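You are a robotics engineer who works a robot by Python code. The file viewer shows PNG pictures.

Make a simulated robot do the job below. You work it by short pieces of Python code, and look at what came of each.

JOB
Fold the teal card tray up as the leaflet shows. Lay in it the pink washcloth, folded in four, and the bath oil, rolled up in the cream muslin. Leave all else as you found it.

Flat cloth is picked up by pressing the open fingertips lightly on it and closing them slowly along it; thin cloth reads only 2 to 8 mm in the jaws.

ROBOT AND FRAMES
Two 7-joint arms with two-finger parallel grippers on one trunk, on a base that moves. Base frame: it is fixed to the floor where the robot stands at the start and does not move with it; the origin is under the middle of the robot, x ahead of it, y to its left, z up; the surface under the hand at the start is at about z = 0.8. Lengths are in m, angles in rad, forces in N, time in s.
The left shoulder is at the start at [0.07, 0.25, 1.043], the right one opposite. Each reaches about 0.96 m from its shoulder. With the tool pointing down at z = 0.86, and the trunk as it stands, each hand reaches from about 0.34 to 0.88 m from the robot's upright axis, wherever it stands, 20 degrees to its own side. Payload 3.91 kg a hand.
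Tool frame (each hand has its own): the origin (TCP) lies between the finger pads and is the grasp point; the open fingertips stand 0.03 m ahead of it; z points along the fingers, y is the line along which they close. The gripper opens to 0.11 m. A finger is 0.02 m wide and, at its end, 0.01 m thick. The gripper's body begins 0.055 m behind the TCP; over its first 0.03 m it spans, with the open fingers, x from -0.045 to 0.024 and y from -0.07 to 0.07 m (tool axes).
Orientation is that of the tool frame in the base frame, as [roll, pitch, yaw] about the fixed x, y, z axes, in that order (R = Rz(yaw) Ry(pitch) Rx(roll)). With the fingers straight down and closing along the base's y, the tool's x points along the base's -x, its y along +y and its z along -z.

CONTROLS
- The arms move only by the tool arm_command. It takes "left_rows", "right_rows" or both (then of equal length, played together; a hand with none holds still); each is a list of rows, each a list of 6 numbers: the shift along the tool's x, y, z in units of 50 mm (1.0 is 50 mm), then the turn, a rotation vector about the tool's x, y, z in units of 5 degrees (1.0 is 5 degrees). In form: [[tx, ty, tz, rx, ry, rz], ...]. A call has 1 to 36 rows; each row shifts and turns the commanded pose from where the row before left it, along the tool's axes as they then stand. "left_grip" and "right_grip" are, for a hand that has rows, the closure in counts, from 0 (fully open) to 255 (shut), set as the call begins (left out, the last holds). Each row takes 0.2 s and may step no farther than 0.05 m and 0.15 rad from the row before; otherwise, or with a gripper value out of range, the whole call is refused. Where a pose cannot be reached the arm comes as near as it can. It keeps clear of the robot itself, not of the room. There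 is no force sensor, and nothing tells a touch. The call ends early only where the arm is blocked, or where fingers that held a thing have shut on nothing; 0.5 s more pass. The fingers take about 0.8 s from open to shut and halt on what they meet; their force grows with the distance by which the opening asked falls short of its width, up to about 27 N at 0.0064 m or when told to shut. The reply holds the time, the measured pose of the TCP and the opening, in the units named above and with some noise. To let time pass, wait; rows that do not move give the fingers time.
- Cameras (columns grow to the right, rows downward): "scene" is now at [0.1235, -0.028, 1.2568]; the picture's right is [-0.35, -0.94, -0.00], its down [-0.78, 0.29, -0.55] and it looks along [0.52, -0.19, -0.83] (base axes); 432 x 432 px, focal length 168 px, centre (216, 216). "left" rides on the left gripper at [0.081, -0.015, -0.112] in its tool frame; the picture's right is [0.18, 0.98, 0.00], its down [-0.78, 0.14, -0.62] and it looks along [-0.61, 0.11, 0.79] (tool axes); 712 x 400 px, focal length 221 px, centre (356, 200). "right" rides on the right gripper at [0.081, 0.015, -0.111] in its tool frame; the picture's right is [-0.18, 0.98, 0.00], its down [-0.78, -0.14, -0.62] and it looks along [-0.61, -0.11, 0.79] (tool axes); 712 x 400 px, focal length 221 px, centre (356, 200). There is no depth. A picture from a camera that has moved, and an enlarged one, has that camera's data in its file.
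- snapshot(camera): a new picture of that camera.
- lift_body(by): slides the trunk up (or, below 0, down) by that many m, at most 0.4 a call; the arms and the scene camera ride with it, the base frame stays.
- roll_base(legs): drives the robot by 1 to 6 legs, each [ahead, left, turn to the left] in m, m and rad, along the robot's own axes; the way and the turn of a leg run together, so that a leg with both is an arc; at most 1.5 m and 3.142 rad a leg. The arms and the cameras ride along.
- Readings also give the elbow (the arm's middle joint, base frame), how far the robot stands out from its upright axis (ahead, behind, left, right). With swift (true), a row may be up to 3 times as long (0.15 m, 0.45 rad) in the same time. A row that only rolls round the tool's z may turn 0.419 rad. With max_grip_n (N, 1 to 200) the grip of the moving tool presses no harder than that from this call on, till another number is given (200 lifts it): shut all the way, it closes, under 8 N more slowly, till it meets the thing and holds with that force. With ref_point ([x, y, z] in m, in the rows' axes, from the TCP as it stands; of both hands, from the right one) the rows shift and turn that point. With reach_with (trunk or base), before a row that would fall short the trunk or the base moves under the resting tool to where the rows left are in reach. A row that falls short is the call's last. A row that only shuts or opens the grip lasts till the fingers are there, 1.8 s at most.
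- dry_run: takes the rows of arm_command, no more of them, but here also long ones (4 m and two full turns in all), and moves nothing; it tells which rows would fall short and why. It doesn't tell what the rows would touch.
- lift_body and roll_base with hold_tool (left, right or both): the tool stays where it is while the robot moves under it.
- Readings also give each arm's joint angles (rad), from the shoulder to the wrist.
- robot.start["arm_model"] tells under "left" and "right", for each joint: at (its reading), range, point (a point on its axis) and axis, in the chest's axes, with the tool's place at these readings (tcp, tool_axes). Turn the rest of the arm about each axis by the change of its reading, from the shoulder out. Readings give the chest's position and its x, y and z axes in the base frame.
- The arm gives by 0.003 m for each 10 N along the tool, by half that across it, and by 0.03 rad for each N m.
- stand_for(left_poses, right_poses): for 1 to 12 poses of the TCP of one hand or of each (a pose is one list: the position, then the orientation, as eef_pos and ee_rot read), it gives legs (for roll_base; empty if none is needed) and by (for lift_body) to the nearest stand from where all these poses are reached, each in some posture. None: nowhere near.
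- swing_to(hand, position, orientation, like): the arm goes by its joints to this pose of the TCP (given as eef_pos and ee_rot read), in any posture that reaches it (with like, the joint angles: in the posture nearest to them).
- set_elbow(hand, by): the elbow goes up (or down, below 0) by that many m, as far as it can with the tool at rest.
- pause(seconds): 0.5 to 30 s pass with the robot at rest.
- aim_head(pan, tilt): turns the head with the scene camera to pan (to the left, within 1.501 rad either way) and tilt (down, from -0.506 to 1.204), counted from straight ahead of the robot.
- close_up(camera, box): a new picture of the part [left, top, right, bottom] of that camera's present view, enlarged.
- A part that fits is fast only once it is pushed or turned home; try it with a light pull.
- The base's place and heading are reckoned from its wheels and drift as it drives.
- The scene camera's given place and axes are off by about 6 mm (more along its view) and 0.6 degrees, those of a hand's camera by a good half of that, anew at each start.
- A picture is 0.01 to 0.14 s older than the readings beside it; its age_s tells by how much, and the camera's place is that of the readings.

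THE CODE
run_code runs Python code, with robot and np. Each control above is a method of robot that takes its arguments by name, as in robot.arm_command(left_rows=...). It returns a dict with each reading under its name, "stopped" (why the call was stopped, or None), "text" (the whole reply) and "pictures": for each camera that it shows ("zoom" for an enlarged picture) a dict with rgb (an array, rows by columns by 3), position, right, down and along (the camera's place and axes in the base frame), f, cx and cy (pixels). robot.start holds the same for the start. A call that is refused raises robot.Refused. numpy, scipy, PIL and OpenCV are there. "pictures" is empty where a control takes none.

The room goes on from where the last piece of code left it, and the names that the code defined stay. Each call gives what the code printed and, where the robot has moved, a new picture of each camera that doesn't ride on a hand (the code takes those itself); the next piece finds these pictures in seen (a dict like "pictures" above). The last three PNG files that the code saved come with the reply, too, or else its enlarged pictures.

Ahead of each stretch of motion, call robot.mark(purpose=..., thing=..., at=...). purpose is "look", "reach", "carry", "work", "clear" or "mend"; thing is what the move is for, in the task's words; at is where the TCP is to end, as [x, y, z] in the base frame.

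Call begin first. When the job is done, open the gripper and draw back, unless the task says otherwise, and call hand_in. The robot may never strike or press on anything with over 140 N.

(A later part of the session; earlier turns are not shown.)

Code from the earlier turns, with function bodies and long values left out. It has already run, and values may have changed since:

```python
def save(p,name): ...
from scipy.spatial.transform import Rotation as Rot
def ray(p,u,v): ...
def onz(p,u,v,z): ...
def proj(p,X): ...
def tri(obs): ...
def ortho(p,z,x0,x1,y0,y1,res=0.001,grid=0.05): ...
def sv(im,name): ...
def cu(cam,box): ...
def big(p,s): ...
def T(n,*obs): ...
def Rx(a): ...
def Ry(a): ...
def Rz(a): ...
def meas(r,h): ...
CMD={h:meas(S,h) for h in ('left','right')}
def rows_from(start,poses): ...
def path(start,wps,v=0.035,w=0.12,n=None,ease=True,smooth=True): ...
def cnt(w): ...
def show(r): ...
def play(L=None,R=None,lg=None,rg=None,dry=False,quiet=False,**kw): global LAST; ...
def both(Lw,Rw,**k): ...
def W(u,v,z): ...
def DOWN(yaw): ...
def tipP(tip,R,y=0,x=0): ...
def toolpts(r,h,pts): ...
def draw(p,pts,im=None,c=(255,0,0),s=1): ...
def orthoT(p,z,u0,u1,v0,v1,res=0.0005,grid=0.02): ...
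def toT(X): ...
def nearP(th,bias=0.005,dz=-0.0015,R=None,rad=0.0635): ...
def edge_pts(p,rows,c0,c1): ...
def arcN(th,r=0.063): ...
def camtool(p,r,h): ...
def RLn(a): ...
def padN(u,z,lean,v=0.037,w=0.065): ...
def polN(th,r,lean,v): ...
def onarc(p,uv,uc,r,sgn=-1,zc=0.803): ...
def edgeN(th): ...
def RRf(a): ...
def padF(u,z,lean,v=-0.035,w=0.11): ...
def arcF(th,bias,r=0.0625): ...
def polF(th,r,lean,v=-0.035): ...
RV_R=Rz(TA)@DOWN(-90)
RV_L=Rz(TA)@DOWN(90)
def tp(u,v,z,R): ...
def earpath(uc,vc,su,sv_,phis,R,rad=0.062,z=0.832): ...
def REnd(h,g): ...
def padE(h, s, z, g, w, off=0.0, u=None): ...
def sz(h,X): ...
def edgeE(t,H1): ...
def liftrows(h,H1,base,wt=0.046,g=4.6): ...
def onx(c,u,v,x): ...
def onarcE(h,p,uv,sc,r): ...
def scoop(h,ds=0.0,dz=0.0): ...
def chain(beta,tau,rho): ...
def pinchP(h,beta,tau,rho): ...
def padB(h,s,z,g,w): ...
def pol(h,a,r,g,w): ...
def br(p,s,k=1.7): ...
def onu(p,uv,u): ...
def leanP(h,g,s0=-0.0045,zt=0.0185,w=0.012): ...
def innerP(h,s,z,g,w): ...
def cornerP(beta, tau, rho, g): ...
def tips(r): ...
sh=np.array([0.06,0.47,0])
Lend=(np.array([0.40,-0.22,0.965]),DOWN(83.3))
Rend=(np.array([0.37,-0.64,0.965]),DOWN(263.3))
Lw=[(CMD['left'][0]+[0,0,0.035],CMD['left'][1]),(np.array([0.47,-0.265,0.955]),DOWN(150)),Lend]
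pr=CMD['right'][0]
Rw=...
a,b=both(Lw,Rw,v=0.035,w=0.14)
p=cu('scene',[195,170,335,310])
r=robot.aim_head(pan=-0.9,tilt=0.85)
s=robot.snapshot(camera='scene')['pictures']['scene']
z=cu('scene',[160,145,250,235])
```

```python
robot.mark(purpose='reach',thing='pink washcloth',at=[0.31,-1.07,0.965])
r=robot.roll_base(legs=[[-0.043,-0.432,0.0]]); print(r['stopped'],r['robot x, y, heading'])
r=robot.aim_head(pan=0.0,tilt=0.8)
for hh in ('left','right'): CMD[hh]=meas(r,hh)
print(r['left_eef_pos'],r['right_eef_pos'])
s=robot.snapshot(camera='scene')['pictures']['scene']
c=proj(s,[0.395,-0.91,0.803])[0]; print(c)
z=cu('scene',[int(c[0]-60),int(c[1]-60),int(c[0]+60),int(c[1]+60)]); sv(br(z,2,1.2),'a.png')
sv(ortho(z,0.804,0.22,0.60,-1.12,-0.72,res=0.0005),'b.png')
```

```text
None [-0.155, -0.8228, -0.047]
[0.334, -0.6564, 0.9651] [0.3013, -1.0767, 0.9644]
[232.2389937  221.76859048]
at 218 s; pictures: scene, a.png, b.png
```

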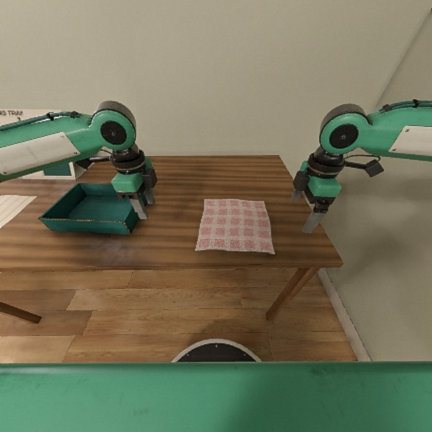

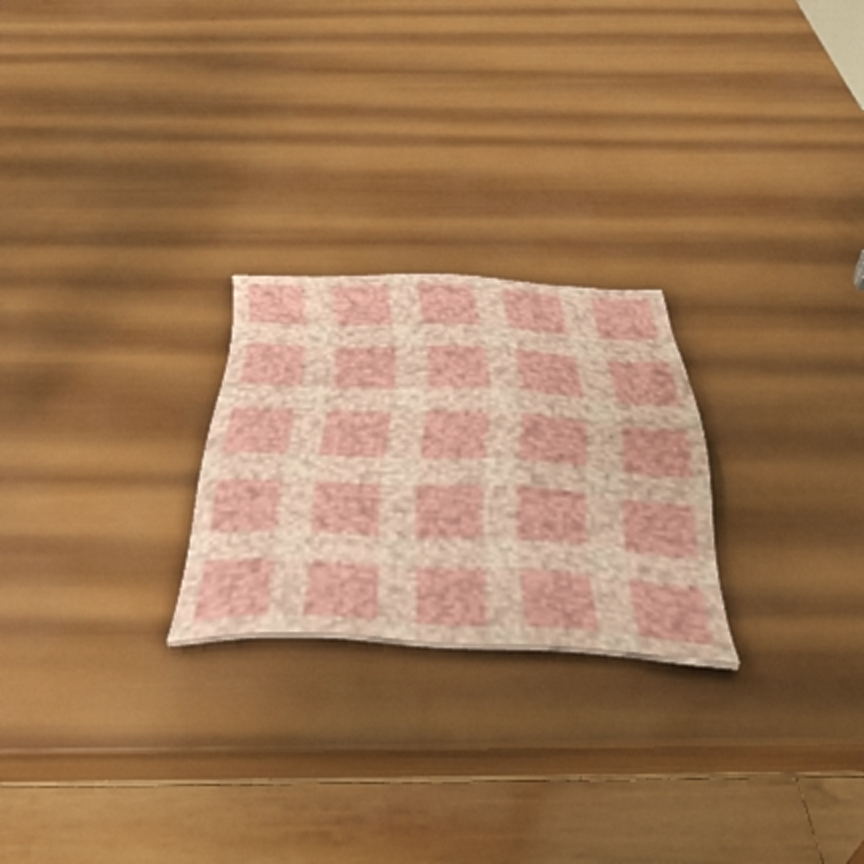

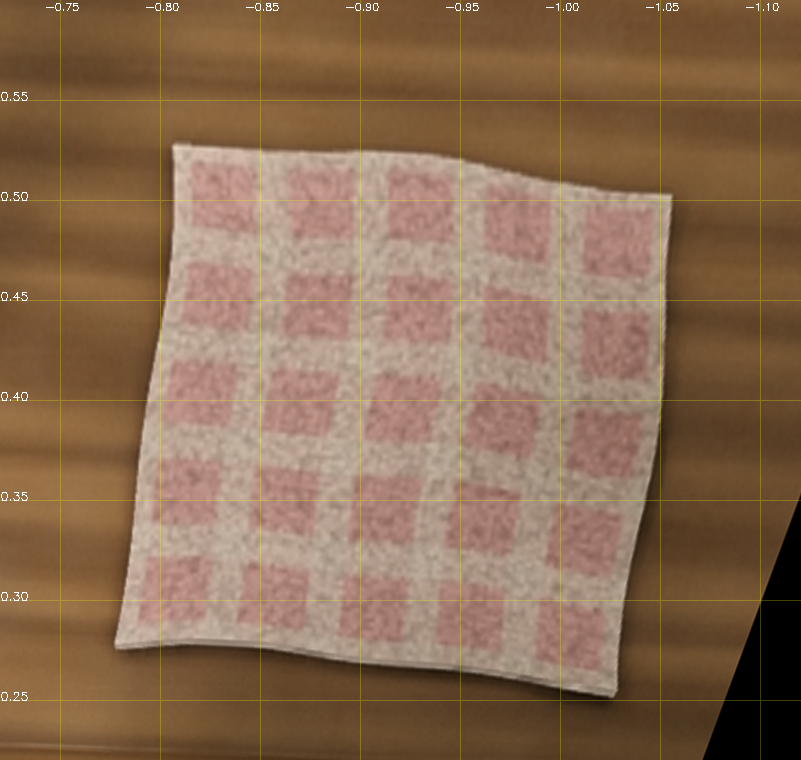

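```python
CC=np.array([0.390,-0.917,0]); CA=-6.1
def Cw(a,b,z): return CC+Rz(CA)@np.array([a,b,z])
def toC(X): return Rz(CA).T@(np.array(X)-CC)
print([np.round(toC(onz(z,u/2,v/2,0.804)),4) for u,v in [(167,641),(739,664),(233,276),(663,290),(215,636),(690,657)]])
def RC(hh,lean=0): return Rz(CA)@Ry(lean)@DOWN(90 if hh=='left' else 270)
def cp(hh,a,b,zt,lean=0): return tipP(Cw(a,b,zt),RC(hh,lean))
hl=cp('left',-0.098,0.104,0.835); hr=cp('right',-0.099,-0.104,0.835)
a,b=both([(hl[0]+[0.012,0.035,0.06],hl[1]),hl],[(hr[0]+[0.004,-0.015,0.05],hr[1]),hr],v=0.03)
q=play(L=a,R=b,dry=True)
robot.mark(purpose='reach',thing='near corners of the pink washcloth',at=[float(x) for x in hl[0]])
r=play(L=a,R=b,lg=0.05,rg=0.05)
l=robot.snapshot(camera='left')['pictures']['left']; rc=robot.snapshot(camera='right')['pictures']['right']
sv(np.vstack([big(l,1.3),big(rc,1.3)]),'a.png')
print(r['right_joint angles'],r['left_joint angles'])
```

```text
[array([-0.1258,  0.1273,  0.804 ]), array([-0.123 , -0.1247,  0.804 ]), array([0.1252, 0.1244, 0.804 ]), array([ 0.1271, -0.1268,  0.804 ]), array([-0.122 ,  0.1063,  0.804 ]), array([-0.1207, -0.1038,  0.804 ])]
8 rows: every row is in reach
left pos [ 0.3047 -0.8019  0.8662] err mm [1.1 1.3 1.2] rot [0.2 0.1 0. ] w 0.0505
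right pos [ 0.2813 -1.0092  0.8655] err mm [0.8 0.7 0.5] rot [-0.1 -0.  -0.1] w 0.0498
[1.983, 0.756, -1.983, 2.204, 1.74, -1.304, -0.145] [1.634, 0.466, -1.583, 2.03, 1.627, -1.564, -0.068]
at 221 s; pictures: scene, a.png
```

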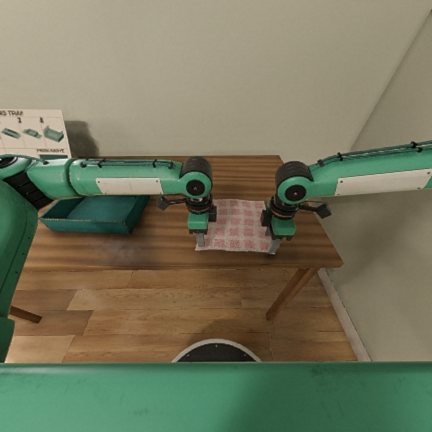

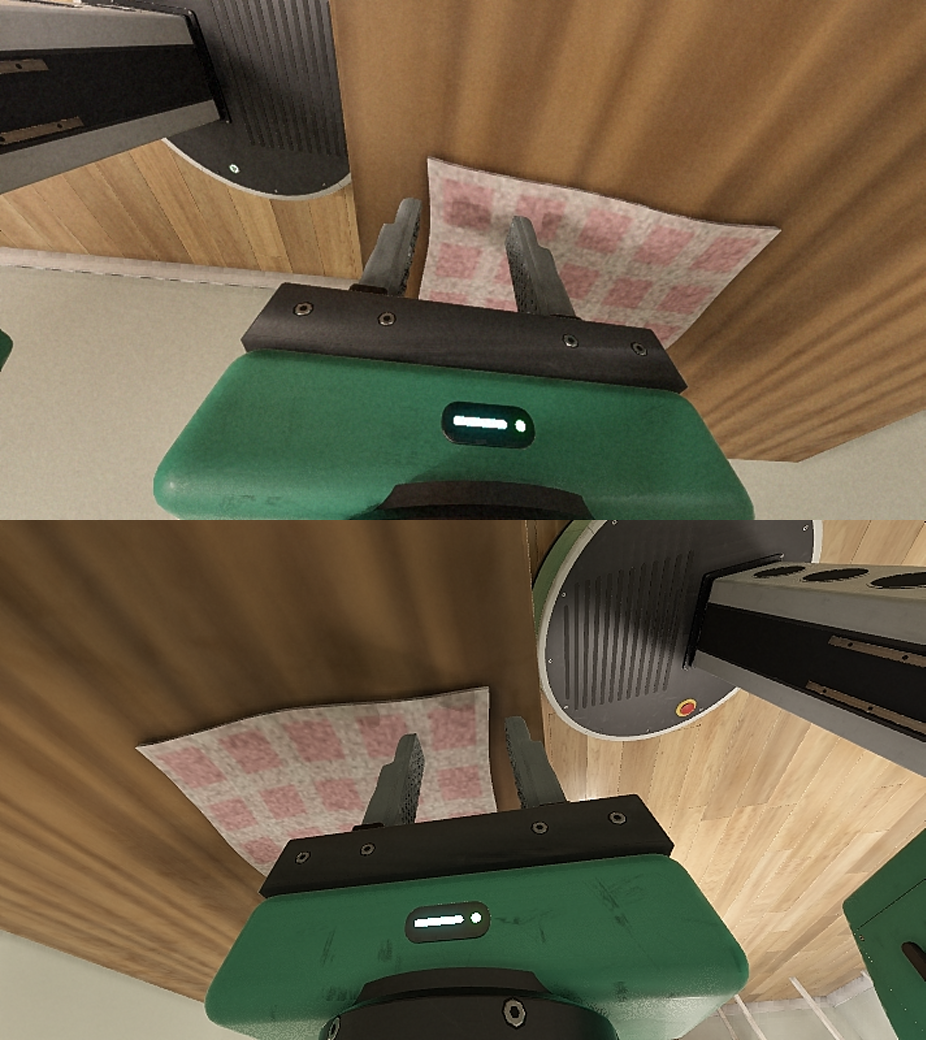

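```python
print('L',[np.round(toC(onz(l,u/1.3,v/1.3,0.805)),4) for u,v in [(428,158),(430,205),(429,232),(779,230)]])
print('R',[np.round(toC(onz(rc,u/1.3,(v-520)/1.3,0.805)),4) for u,v in [(489,688),(489,725),(490,750),(137,747)]])
for pa,pb in [((428,158),(167,641)),((779,230),(233,276))]:
    X,e=tri([(l,pa[0]/1.3,pa[1]/1.3),(z,pb[0]/2,pb[1]/2)]); print(np.round(toC(X),4),e)
for pa,pb in [((489,688),(739,664)),((137,747),(663,290))]:
    X,e=tri([(rc,pa[0]/1.3,(pa[1]-520)/1.3),(z,pb[0]/2,pb[1]/2)]); print(np.round(toC(X),4),e)
zz=cu('left',[300,100,460,220]); sv(br(zz,1.5,1.3),'a.png')
```

```text
L [array([-0.1217,  0.1273,  0.805 ]), array([-0.1172,  0.0966,  0.805 ]), array([-0.1156,  0.0754,  0.805 ]), array([0.1275, 0.121 , 0.805 ])]
R [array([-0.1175, -0.1181,  0.805 ]), array([-0.1143, -0.0932,  0.805 ]), array([-0.1126, -0.0737,  0.805 ]), array([ 0.1317, -0.1207,  0.805 ])]
[-0.1228  0.1269  0.8007] [array([-0.8, -1.5]), array([ 1.2, -0.9])]
[0.1178 0.1234 0.8112] [array([-1.1, -0.2]), array([-0.1, -0.7])]
[-0.1205 -0.1216  0.806 ] [array([ 3.4, -4.6]), array([-3.6, -3.9])]
[ 0.1176 -0.1239  0.8136] [array([ 1.9, -0.5]), array([ 0.3, -1.1])]
at 221 s; pictures: a.png
```

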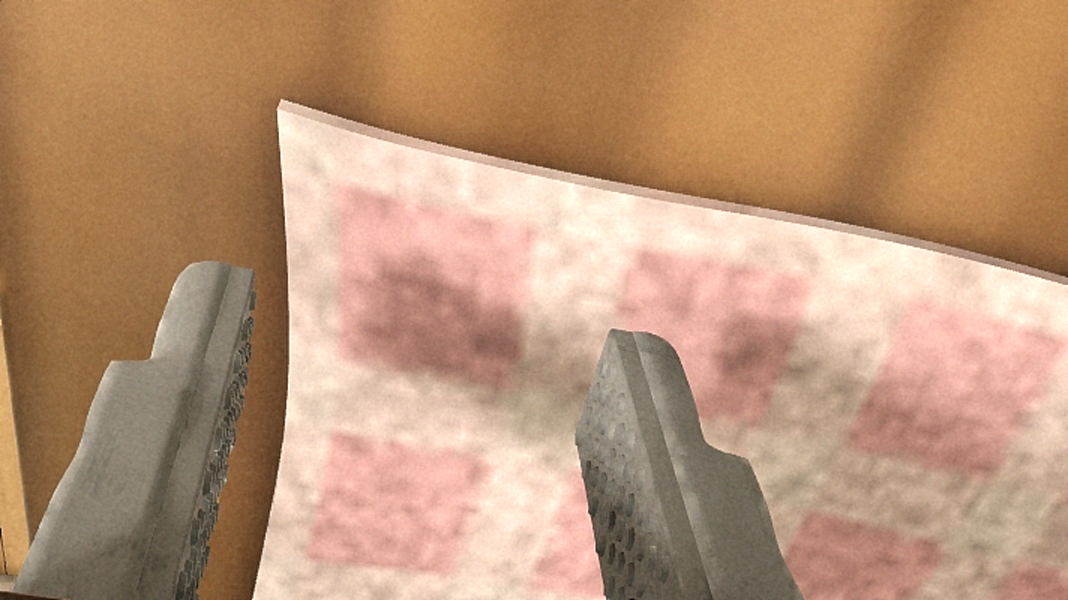

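```python
gl=cp('left',-0.091,0.104,0.8028); gr=cp('right',-0.086,-0.100,0.8028)
a,b=both([cp('left',-0.091,0.104,0.812),gl],[cp('right',-0.086,-0.100,0.812),gr],v=0.009,ease=False)
robot.mark(purpose='reach',thing='near corners of the pink washcloth',at=[float(x) for x in gl[0]])
r=play(L=a,R=b)
zl=cu('left',[290,110,450,230]); zr=cu('right',[262,110,422,230]); sv(np.vstack([br(zl,1.2,1.2),br(zr,1.2,1.5)]),'a.png')
```

```text
left pos [ 0.3107 -0.8029  0.8347] err mm [0.1 1.  1.9] rot [0.2 0.  0. ] w 0.0505
right pos [ 0.2939 -1.0063  0.8349] err mm [0.  1.  2.1] rot [-0.2 -0.2 -0.1] w 0.0498
at 222 s; pictures: scene, a.png
```

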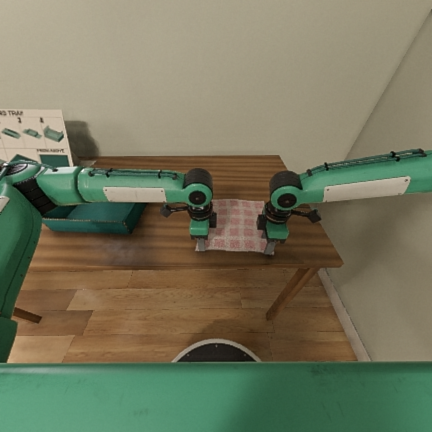

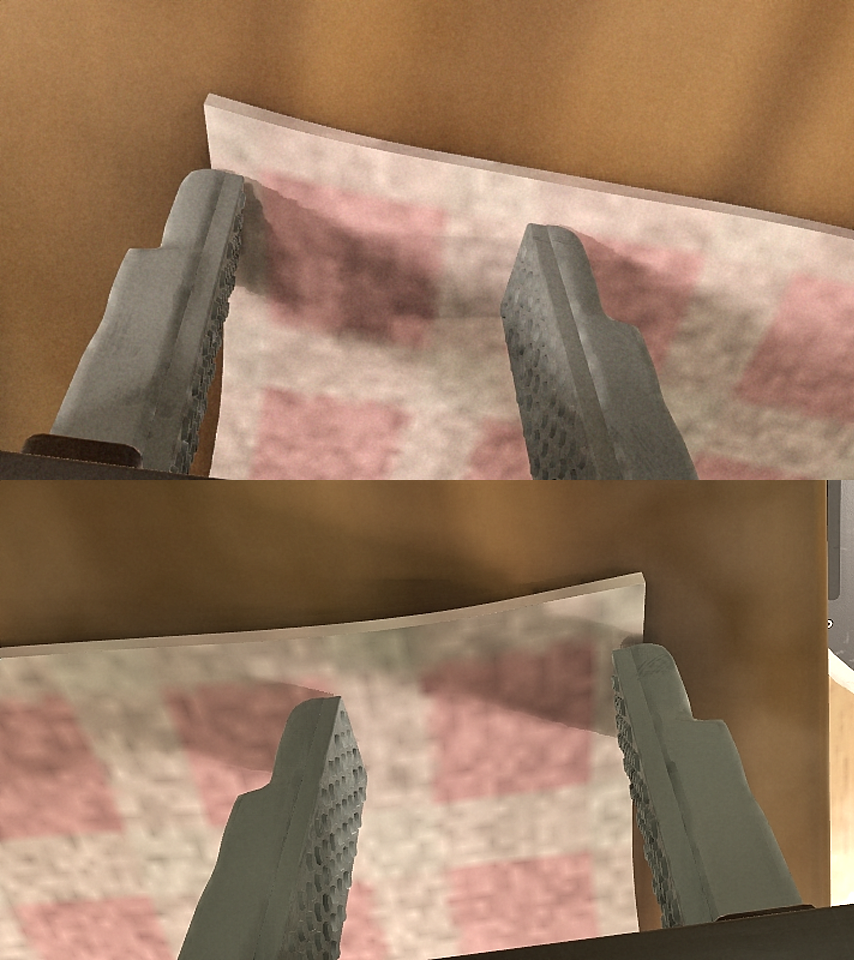

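```python
gl=cp('left',-0.091,0.104,0.8020); gr=cp('right',-0.086,-0.100,0.8022)
robot.mark(purpose='work',thing='near corners of the pink washcloth',at=[float(x) for x in gl[0]])
r=play(L=[gl]*7,R=[gr]*7,lg=0.0,rg=0.0,max_grip_n=7)
zl=cu('left',[290,110,450,230]); zr=cu('right',[262,110,422,230]); sv(np.vstack([br(zl,1.2,1.2),br(zr,1.2,1.5)]),'a.png')
```

```text
left pos [ 0.3108 -0.8024  0.8345] err mm [0.2 1.5 2.5] rot [-0.3 -0.2 -0. ] w 0.0055
right pos [ 0.2945 -1.0066  0.8344] err mm [0.6 0.7 2.2] rot [ 0.3 -0.1 -0.1] w 0.0063
at 227 s; pictures: scene, a.png
```

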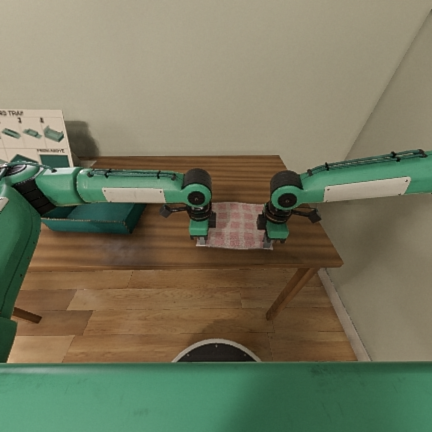

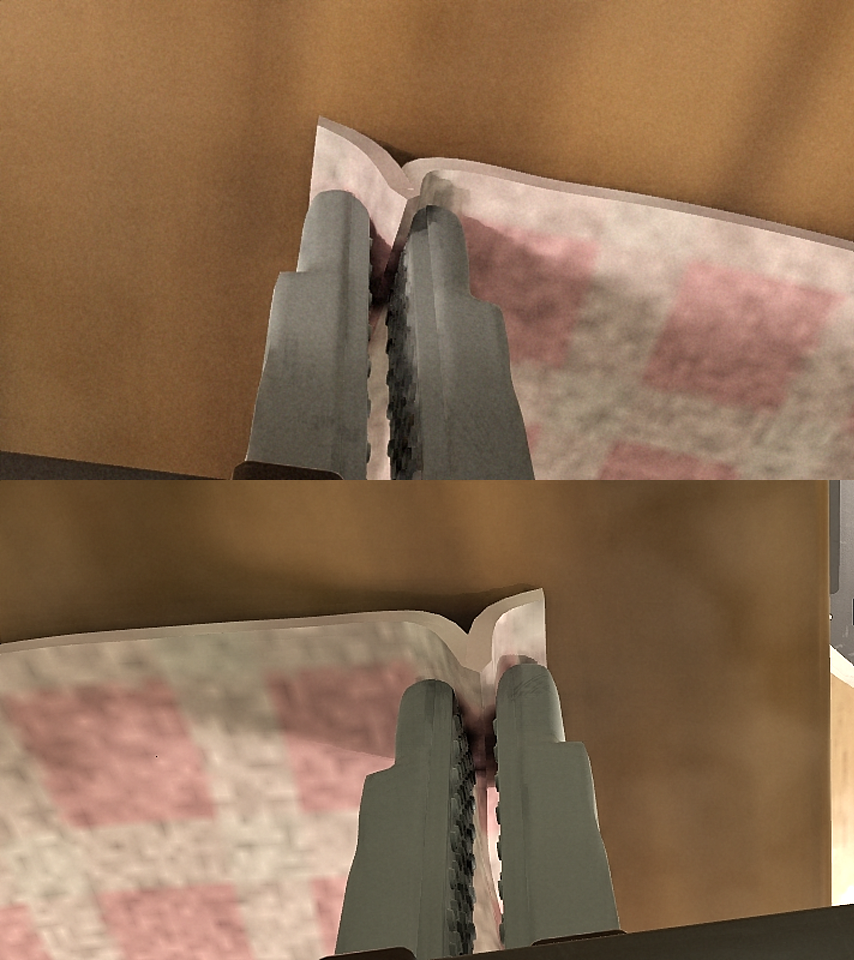

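```python
z=cu('scene',[177,165,297,285]); sv(br(z,2,1.2),'a.png')
l=robot.snapshot(camera='left')['pictures']['left']; rc=robot.snapshot(camera='right')['pictures']['right']
sv(np.vstack([big(l,1.3),big(rc,1.3)]),'b.png')
```

```text
at 227 s; pictures: a.png, b.png
```

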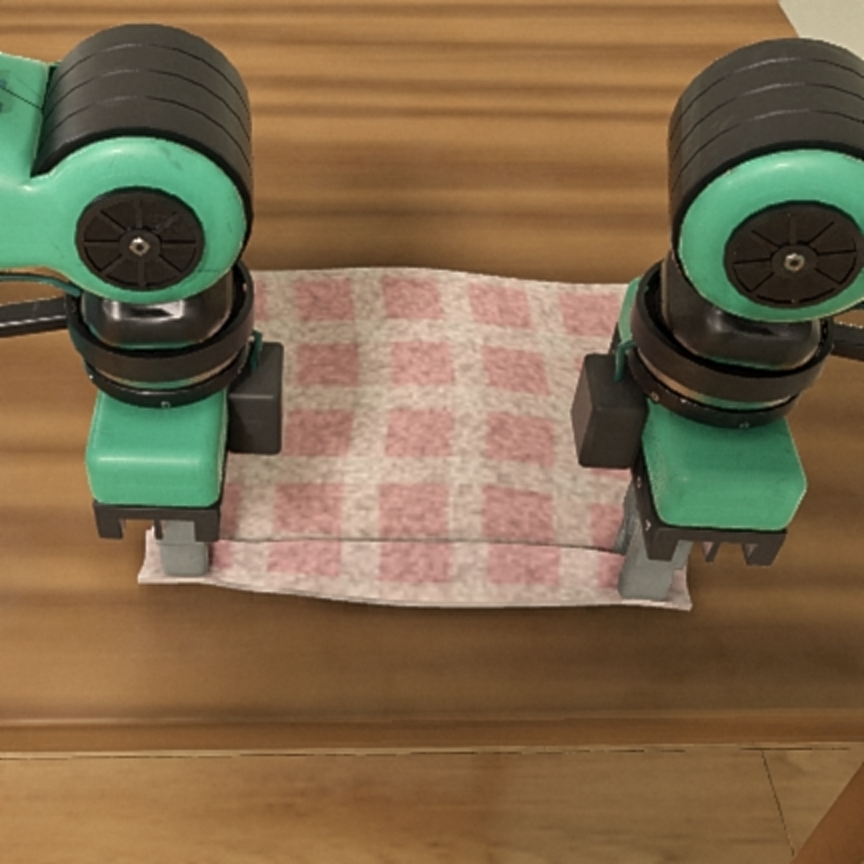

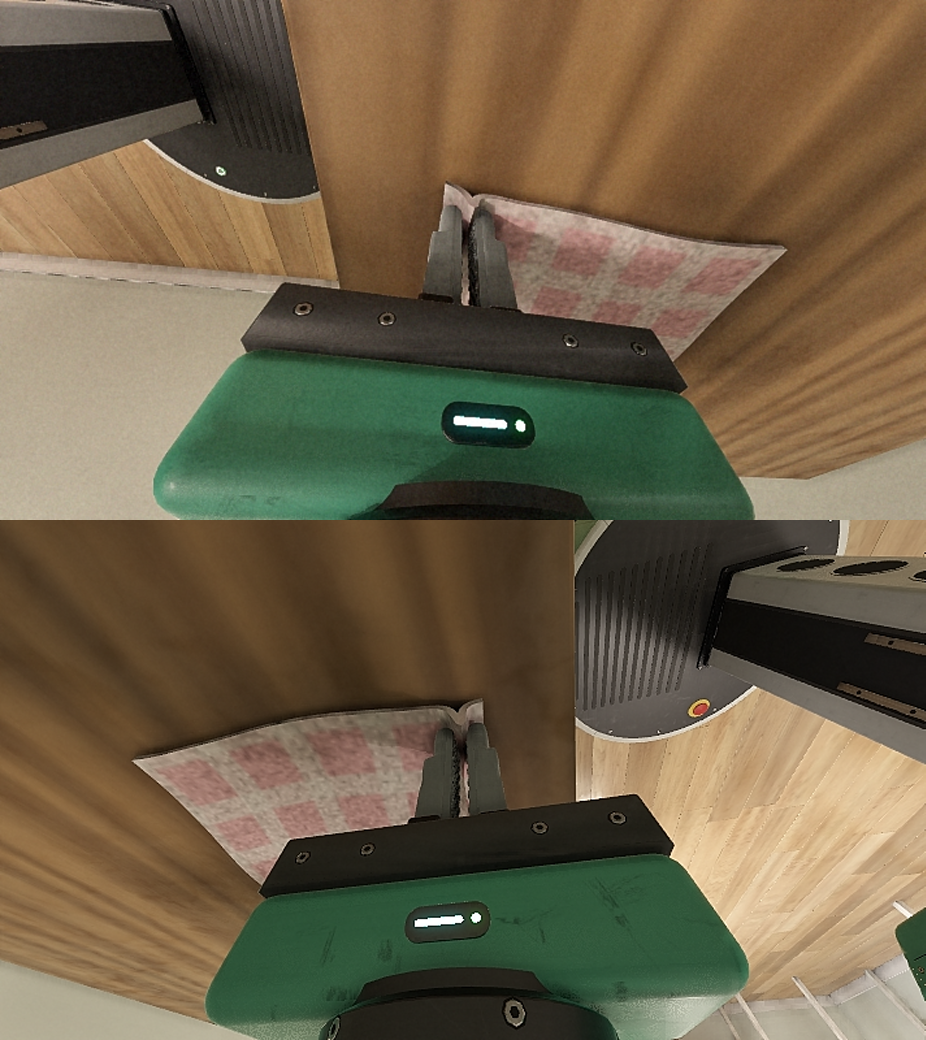

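```python
FLc=toC(onz(l,786/1.3,247/1.3,0.805)); FRc=toC(onz(rc,134/1.3,(760-520)/1.3,0.805)); print(FLc,FRc)
print(toC(onz(l,445/1.3,182/1.3,0.805)),toC(onz(rc,483/1.3,(699-520)/1.3,0.805)))
def foldwps(hh,a0,a1,b0,b1,H,zend,lean1):
    out=[]
    for f,zf,lf in [(0.04,0.3,0.0),(0.22,0.8,0.2),(0.5,1.0,0.5),(0.78,0.8,0.8),(0.95,0.42,0.95)]:
        out.append(cp(hh,a0+(a1-a0)*f,b0+(b1-b0)*f,0.805+H*zf,lean1*lf))
    out.append(cp(hh,a1,b1,zend,lean1)); return out
Lw=foldwps('left',-0.091,FLc[0]-0.002-0.040,0.104,0.102,0.068,0.819,35)
Rw=foldwps('right',-0.086,FRc[0]-0.040,-0.100,-0.102,0.068,0.819,35)
a,b=both(Lw,Rw,v=0.016,w=0.1)
q=play(L=a,R=b,dry=True)
if 'every row' in q['text']:
    robot.mark(purpose='work',thing='pink washcloth, first fold',at=[float(x) for x in Lw[-1][0]])
    r=play(L=a,R=b,lg=0,rg=0,max_grip_n=12)
    z=cu('scene',[177,155,297,275]); sv(br(z,2,1.2),'a.png')
    zl=cu('left',[230,80,510,260]); zr=cu('right',[202,80,482,260]); sv(np.vstack([br(zl,1.2,1.2),br(zr,1.2,1.5)]),'b.png')
```

```text
[0.10577743 0.12298879 0.805     ] [ 0.11051003 -0.12030492  0.805     ]
[-0.10357606  0.12752625  0.805     ] [-0.10016423 -0.12021842  0.805     ]
16 rows: every row is in reach
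left pos [ 0.4818 -0.8231  0.8444] err mm [0.4 1.1 0.8] rot [ 0.2 -0.3 -0.1] w 0.005
right pos [ 0.4664 -1.0269  0.8447] err mm [0.  0.8 1.1] rot [ 0.1  0.  -0.1] w 0.0047
at 230 s; pictures: scene, a.png, b.png
```

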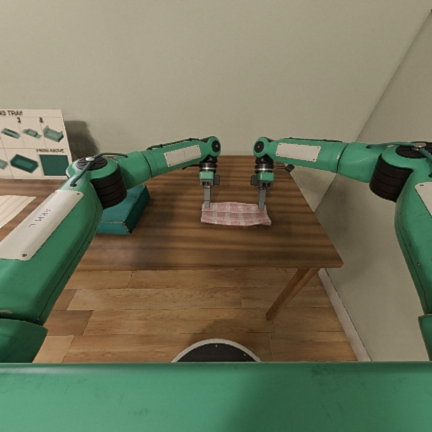

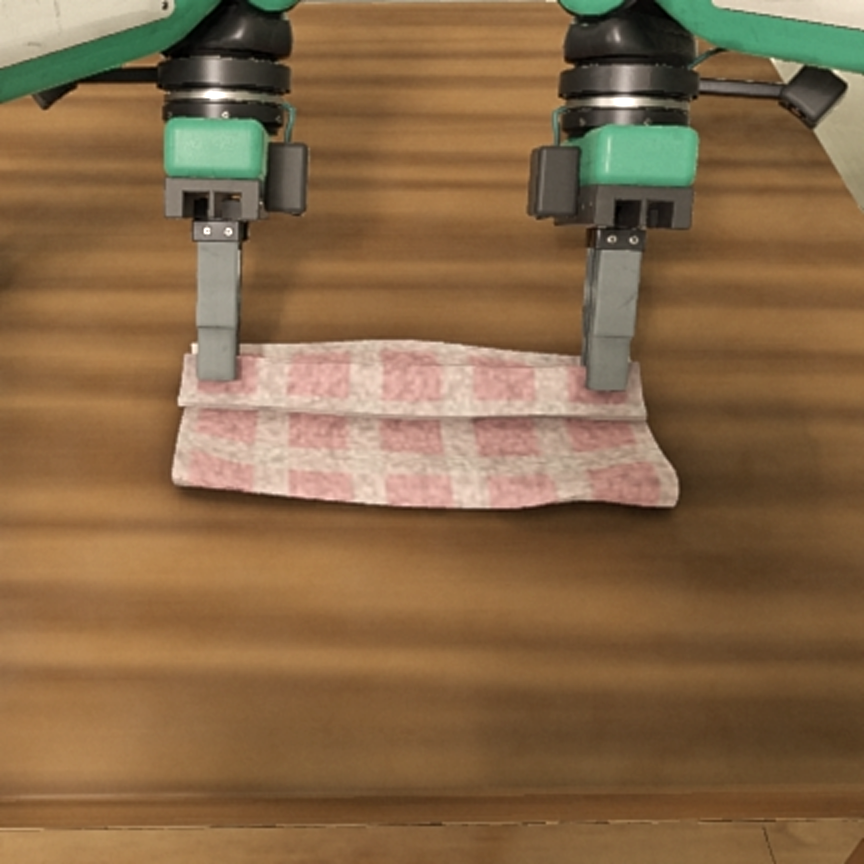

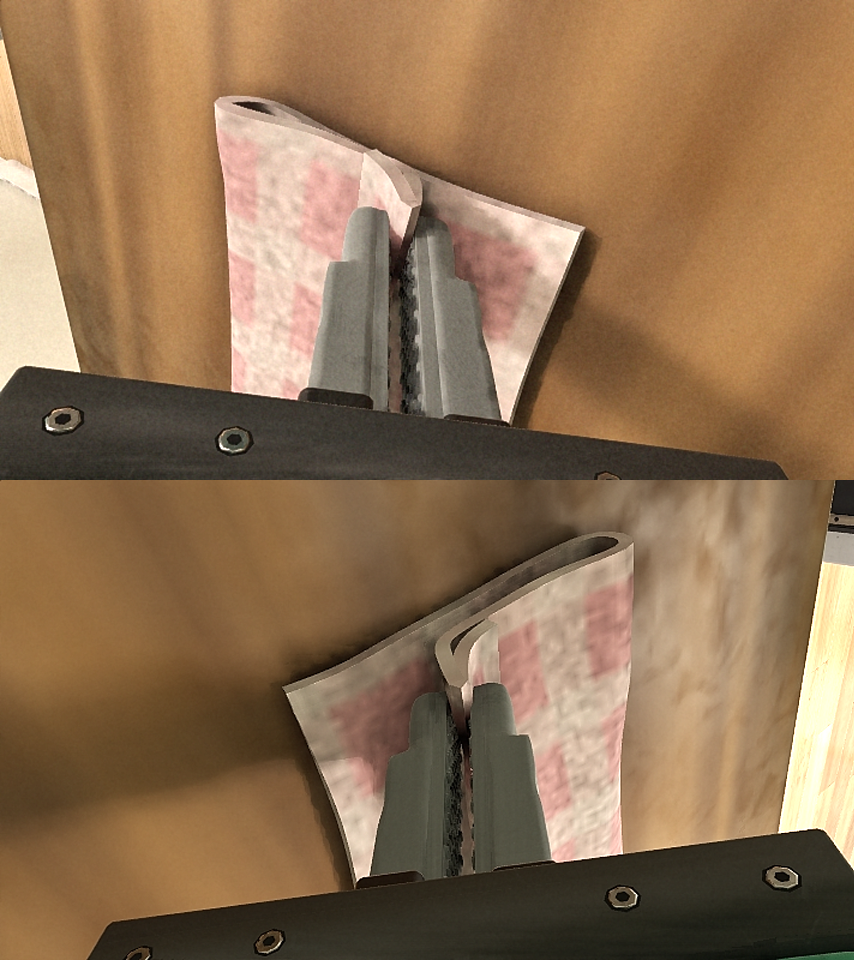

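```python
aL=FLc[0]-0.042; aR=FRc[0]-0.040
def RB(lean=0,yaw=180): return Rz(CA)@Rx(-lean)@DOWN(yaw)   # lean>0: hand's top toward +b
hovL=tipP(Cw(0.052,0.125,0.875),RB(4))
Lw=[cp('left',aL+0.002,0.102,0.824,35),cp('left',aL+0.022,0.102,0.835,33),cp('left',aL+0.05,0.104,0.865,24),tipP(Cw(0.10,0.115,0.895),Rz(CA)@Ry(10)@DOWN(125)),hovL]
Rw=[cp('right',aR+0.002,-0.102,0.824,35),cp('right',aR+0.022,-0.102,0.835,33),cp('right',aR+0.05,-0.104,0.865,24),cp('right',0.10,-0.14,0.91,10),cp('right',0.05,-0.20,0.93,0)]
a0=path(CMD['left'],Lw[:3],v=0.012,ease=False); b0=path(CMD['right'],Rw[:3],n=len(a0),ease=False)
a1=path(a0[-1],Lw[3:],v=0.025,w=0.14); b1=path(b0[-1],Rw[3:],n=len(a1))
robot.mark(purpose='clear',thing='pink washcloth, first fold',at=[float(x) for x in hovL[0]])
r=play(L=[a0[0]]+a0+a1,R=[b0[0]]+b0+b1,lg=0.03,rg=0.03)
z=cu('scene',[177,155,297,275]); sv(br(z,2,1.2),'a.png')
l=robot.snapshot(camera='left')['pictures']['left']; rc=robot.snapshot(camera='right')['pictures']['right']
sv(np.vstack([big(l,1.3),big(rc,1.3)]),'b.png')
```

```text
left pos [ 0.4557 -0.7944  0.9054] err mm [0.5 1.8 0.5] rot [-0.2 -0.2  0.1] w 0.03
right pos [ 0.4189 -1.1205  0.9601] err mm [0.4 0.7 0.1] rot [ 0.1 -0.1  0.1] w 0.0307
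at 235 s; pictures: scene, a.png, b.png
```

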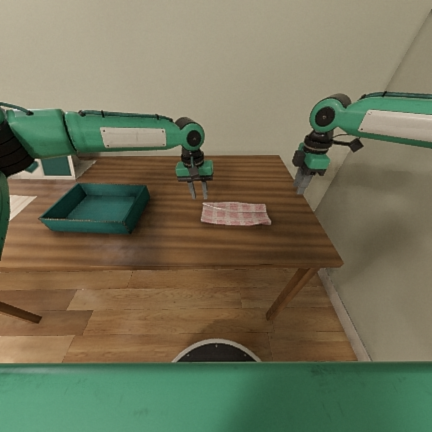

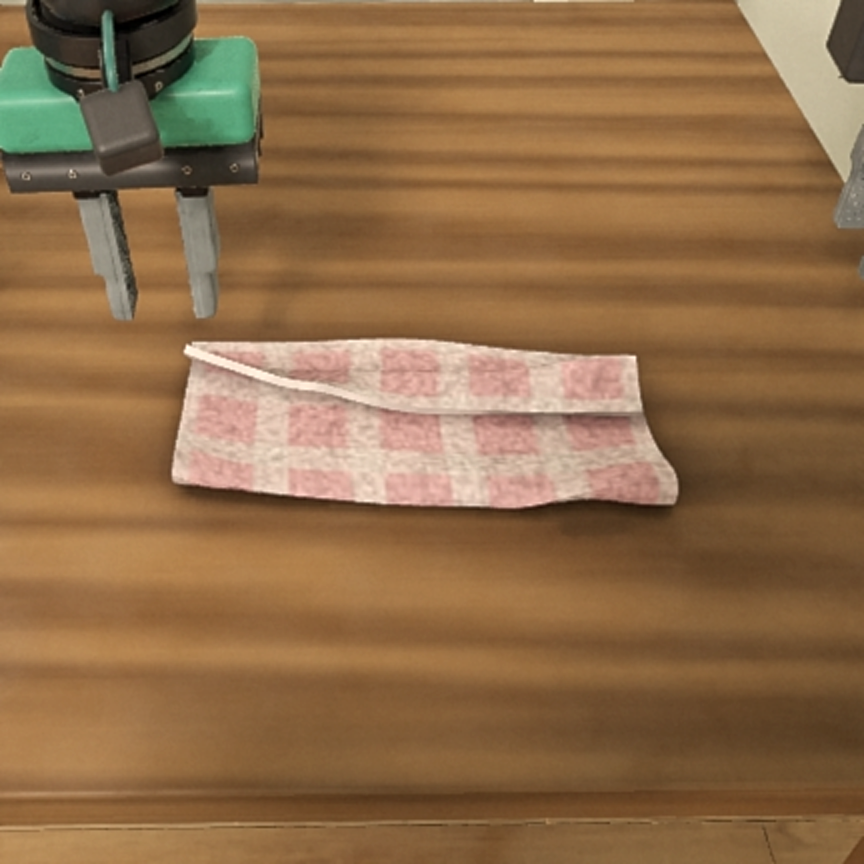

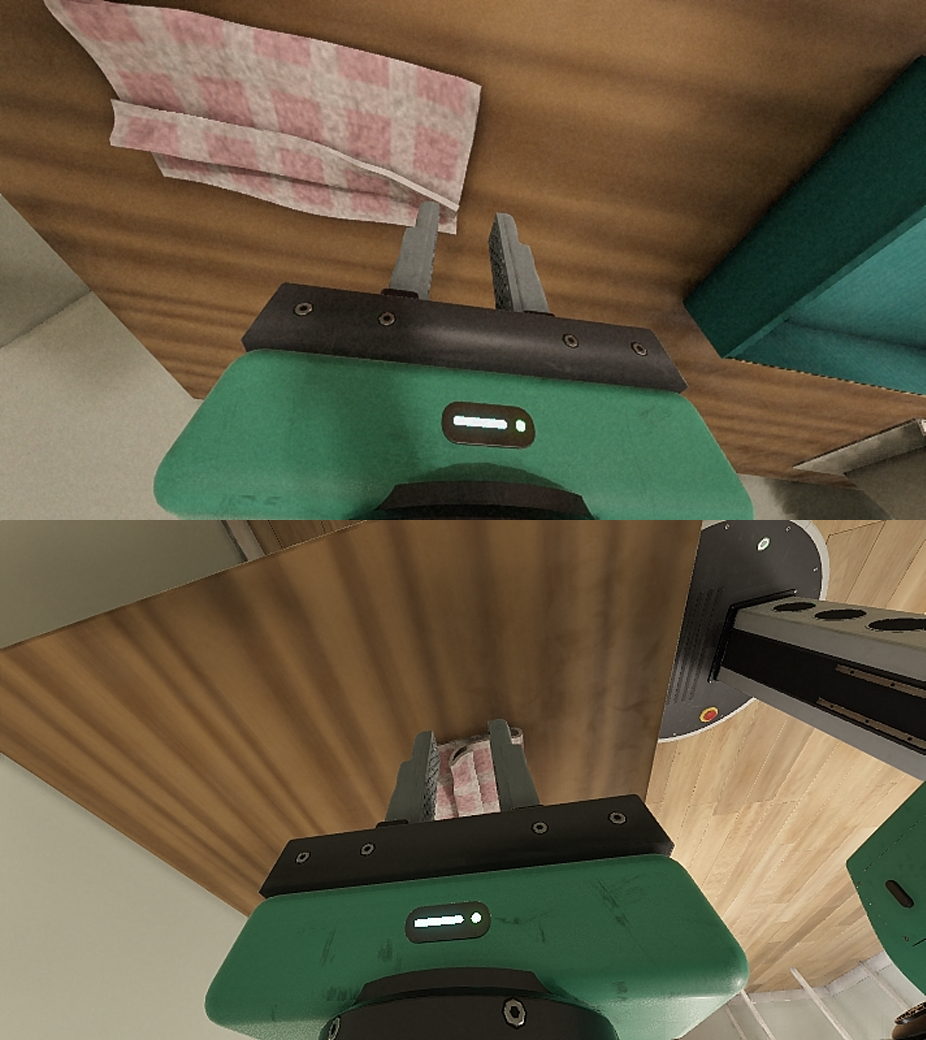

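```python
z=cu('scene',[197,188,277,238]); sv(br(z,2,1.2),'a.png')
zl=cu('left',[20,0,400,200]); sv(br(zl,1.5,1.3),'b.png')
zr=cu('right',[300,140,420,240]); sv(br(zr,1.3,1.5),'c.png')
```

```text
at 235 s; pictures: a.png, b.png, c.png
```

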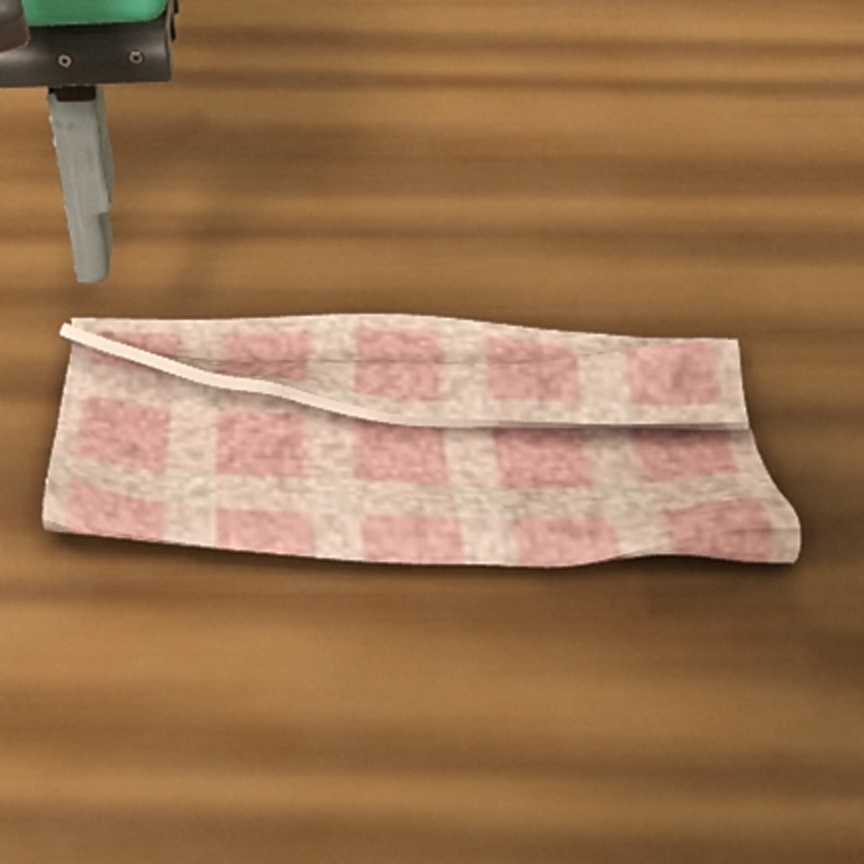

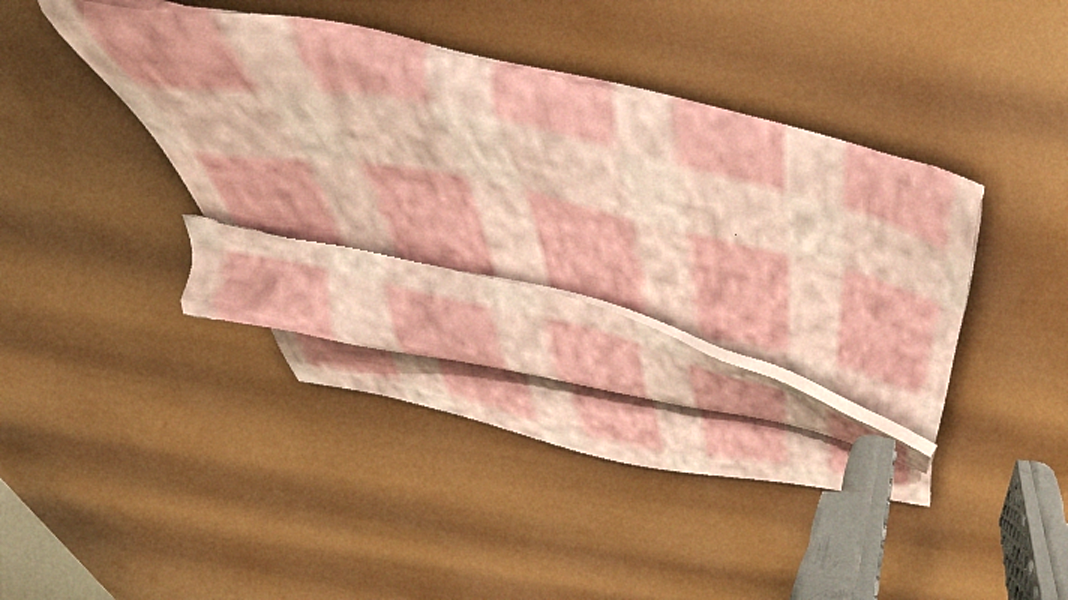

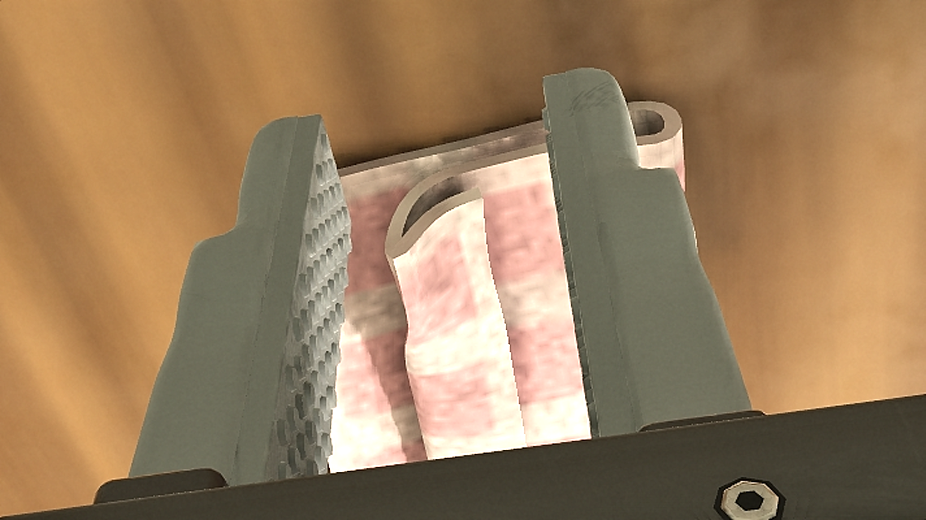

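```python
def t3(*o):
    X,e=tri(list(o)); print(np.round(toC(X),4),[tuple(x) for x in e]); return toC(X)
t3((z,748/2,427/2),(zl,185/1.5,215/1.5),(zr,482/1.3,196/1.3))
t3((z,738/2,340/2),(zl,182/1.5,312/1.5),(zr,392/1.3,258/1.3))
t3((z,62/2,329/2),(zl,935/1.5,450/1.5))
t3((z,72/2,319/2),(zl,930/1.5,505/1.5))
t3((z,44/2,520/2),(zl,983/1.5,188/1.5))
t3((z,400/2,424/2),(zl,585/1.5,295/1.5))
t3((z,240/2,383/2),(zl,760/1.5,364/1.5))
print(np.round(toC(onz(zl,300/1.5,381/1.5,0.805)),4),np.round(toC(onz(z,799/2,545/2,0.809)),4))
```

```text
[ 0.0507 -0.1204  0.8152] [(np.float64(-2.4), np.float64(-2.5)), (np.float64(2.3), np.float64(6.0)), (np.float64(10.3), np.float64(-8.8))]
[ 0.0752 -0.1171  0.8333] [(np.float64(-1.8), np.float64(-1.3)), (np.float64(1.2), np.float64(6.4)), (np.float64(9.6), np.float64(-7.9))]
[0.0701 0.1238 0.8294] [(np.float64(-0.6), np.float64(0.2)), (np.float64(-0.9), np.float64(0.1))]
[0.1133 0.1264 0.7961] [(np.float64(-0.3), np.float64(0.1)), (np.float64(-0.4), np.float64(0.0))]
[-0.0051  0.1229  0.8095] [(np.float64(-1.1), np.float64(0.2)), (np.float64(-1.8), np.float64(0.1))]
[4.970e-02 2.000e-04 8.086e-01] [(np.float64(0.1), np.float64(-0.1)), (np.float64(0.3), np.float64(-0.2))]
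[0.0592 0.0594 0.8154] [(np.float64(-1.5), np.float64(1.1)), (np.float64(-2.5), np.float64(1.1))]
[ 0.1067 -0.1197  0.805 ] [-0.0013 -0.1327  0.809 ]
at 235 s; pictures: none, as the robot has not moved
```

```python
S=[tipP(Cw(a_,b_,z_),RB(g_)) for a_,b_,z_,g_ in [(0.044,0.113,0.83,0),(0.048,0.110,0.8135,0),(0.068,0.106,0.8125,0),(0.083,0.085,0.812,-3),(0.084,0.0,0.812,-6),(0.084,-0.10,0.812,-6),(0.090,-0.118,0.812,-6)]]
a=path(CMD['left'],S[:1],v=0.02,ease=False); a+=path(a[-1],S[1:],v=0.013)
print(len(a))
q=play(L=a,dry=True)
Rm=[(CMD['right'][0]+[-0.02,-0.06,0.02],CMD['right'][1])]
robot.mark(purpose='work',thing='hem of the pink washcloth, stroked flat',at=[float(x) for x in S[-1][0]])
r=play(L=a,R=path(CMD['right'],Rm,n=8),lg=0.0,max_grip_n=12)
z=cu('scene',[197,178,287,248]); sv(br(z,2,1.2),'a.png')
l=robot.snapshot(camera='left')['pictures']['left']; sv(br(l,1.5,1.2),'b.png')
```

```text
26
26 rows: left hand would fall short: row 24, 25, 26 (row 24: the arm would meet the other arm; short by 0.005 m and 0.0 rad; the last pose is in reach with the trunk moved by 0.05 m; with reach_with the robot looks for a place from which the rows are in reach)
left pos [ 0.4667 -1.0455  0.8428] err mm [0.1 1.5 1. ] rot [ 0.2 -0.1  0.1] w 0.0
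right pos [ 0.3979 -1.1799  0.9799] err mm [-0.6  1.3 -0.1] rot [ 0.1 -0.   0. ] w 0.0307
at 241 s; pictures: scene, a.png, b.png
```

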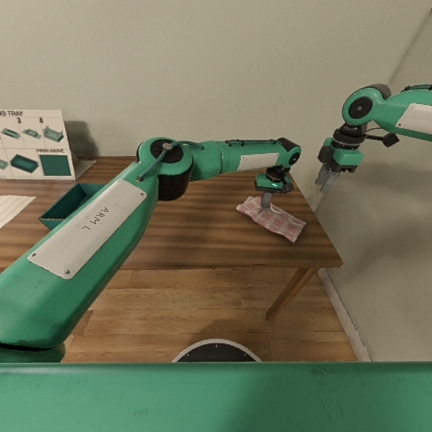

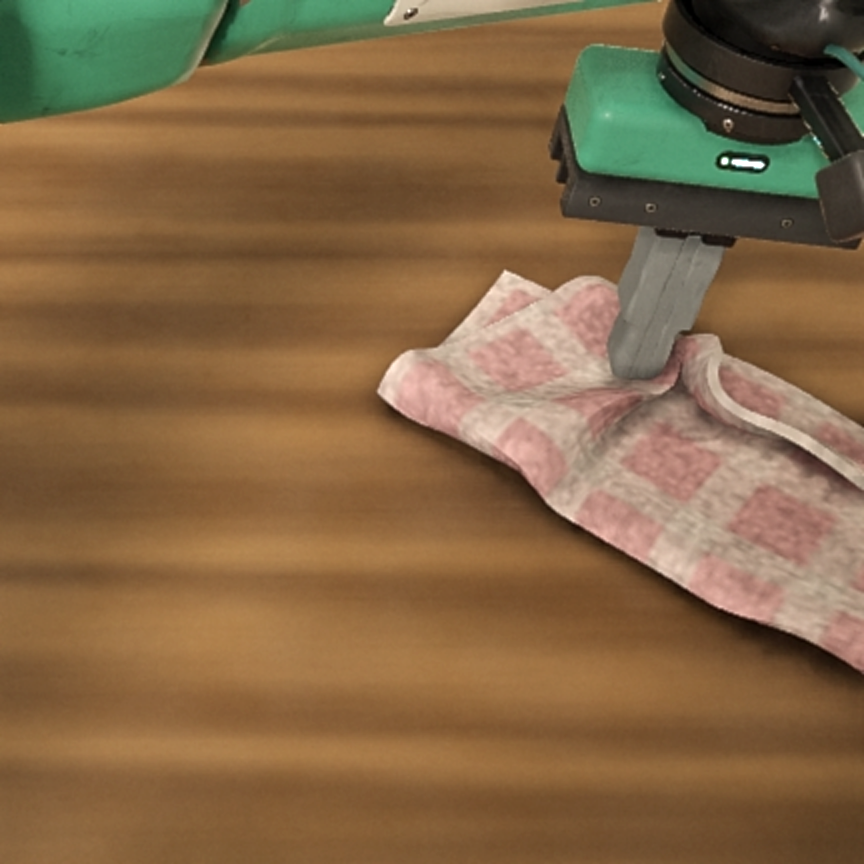

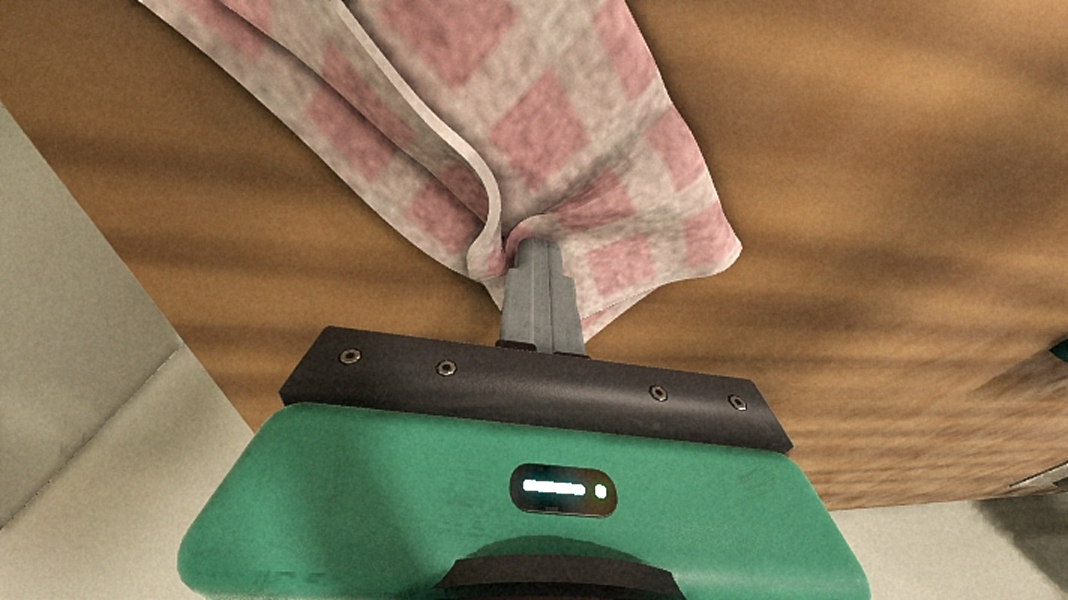

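```python
z=cu('scene',[222,165,332,275]); sv(br(z,2,1.2),'a.png')
sv(ortho(z,0.808,0.20,0.60,-1.28,-0.88,res=0.0005),'b.png')
print(r['stands out'],r['right_elbow'])
```

```text
[0.69, 0.29, 0.32, 0.65] [0.0981, -1.401, 1.1609]
at 241 s; pictures: a.png, b.png
```

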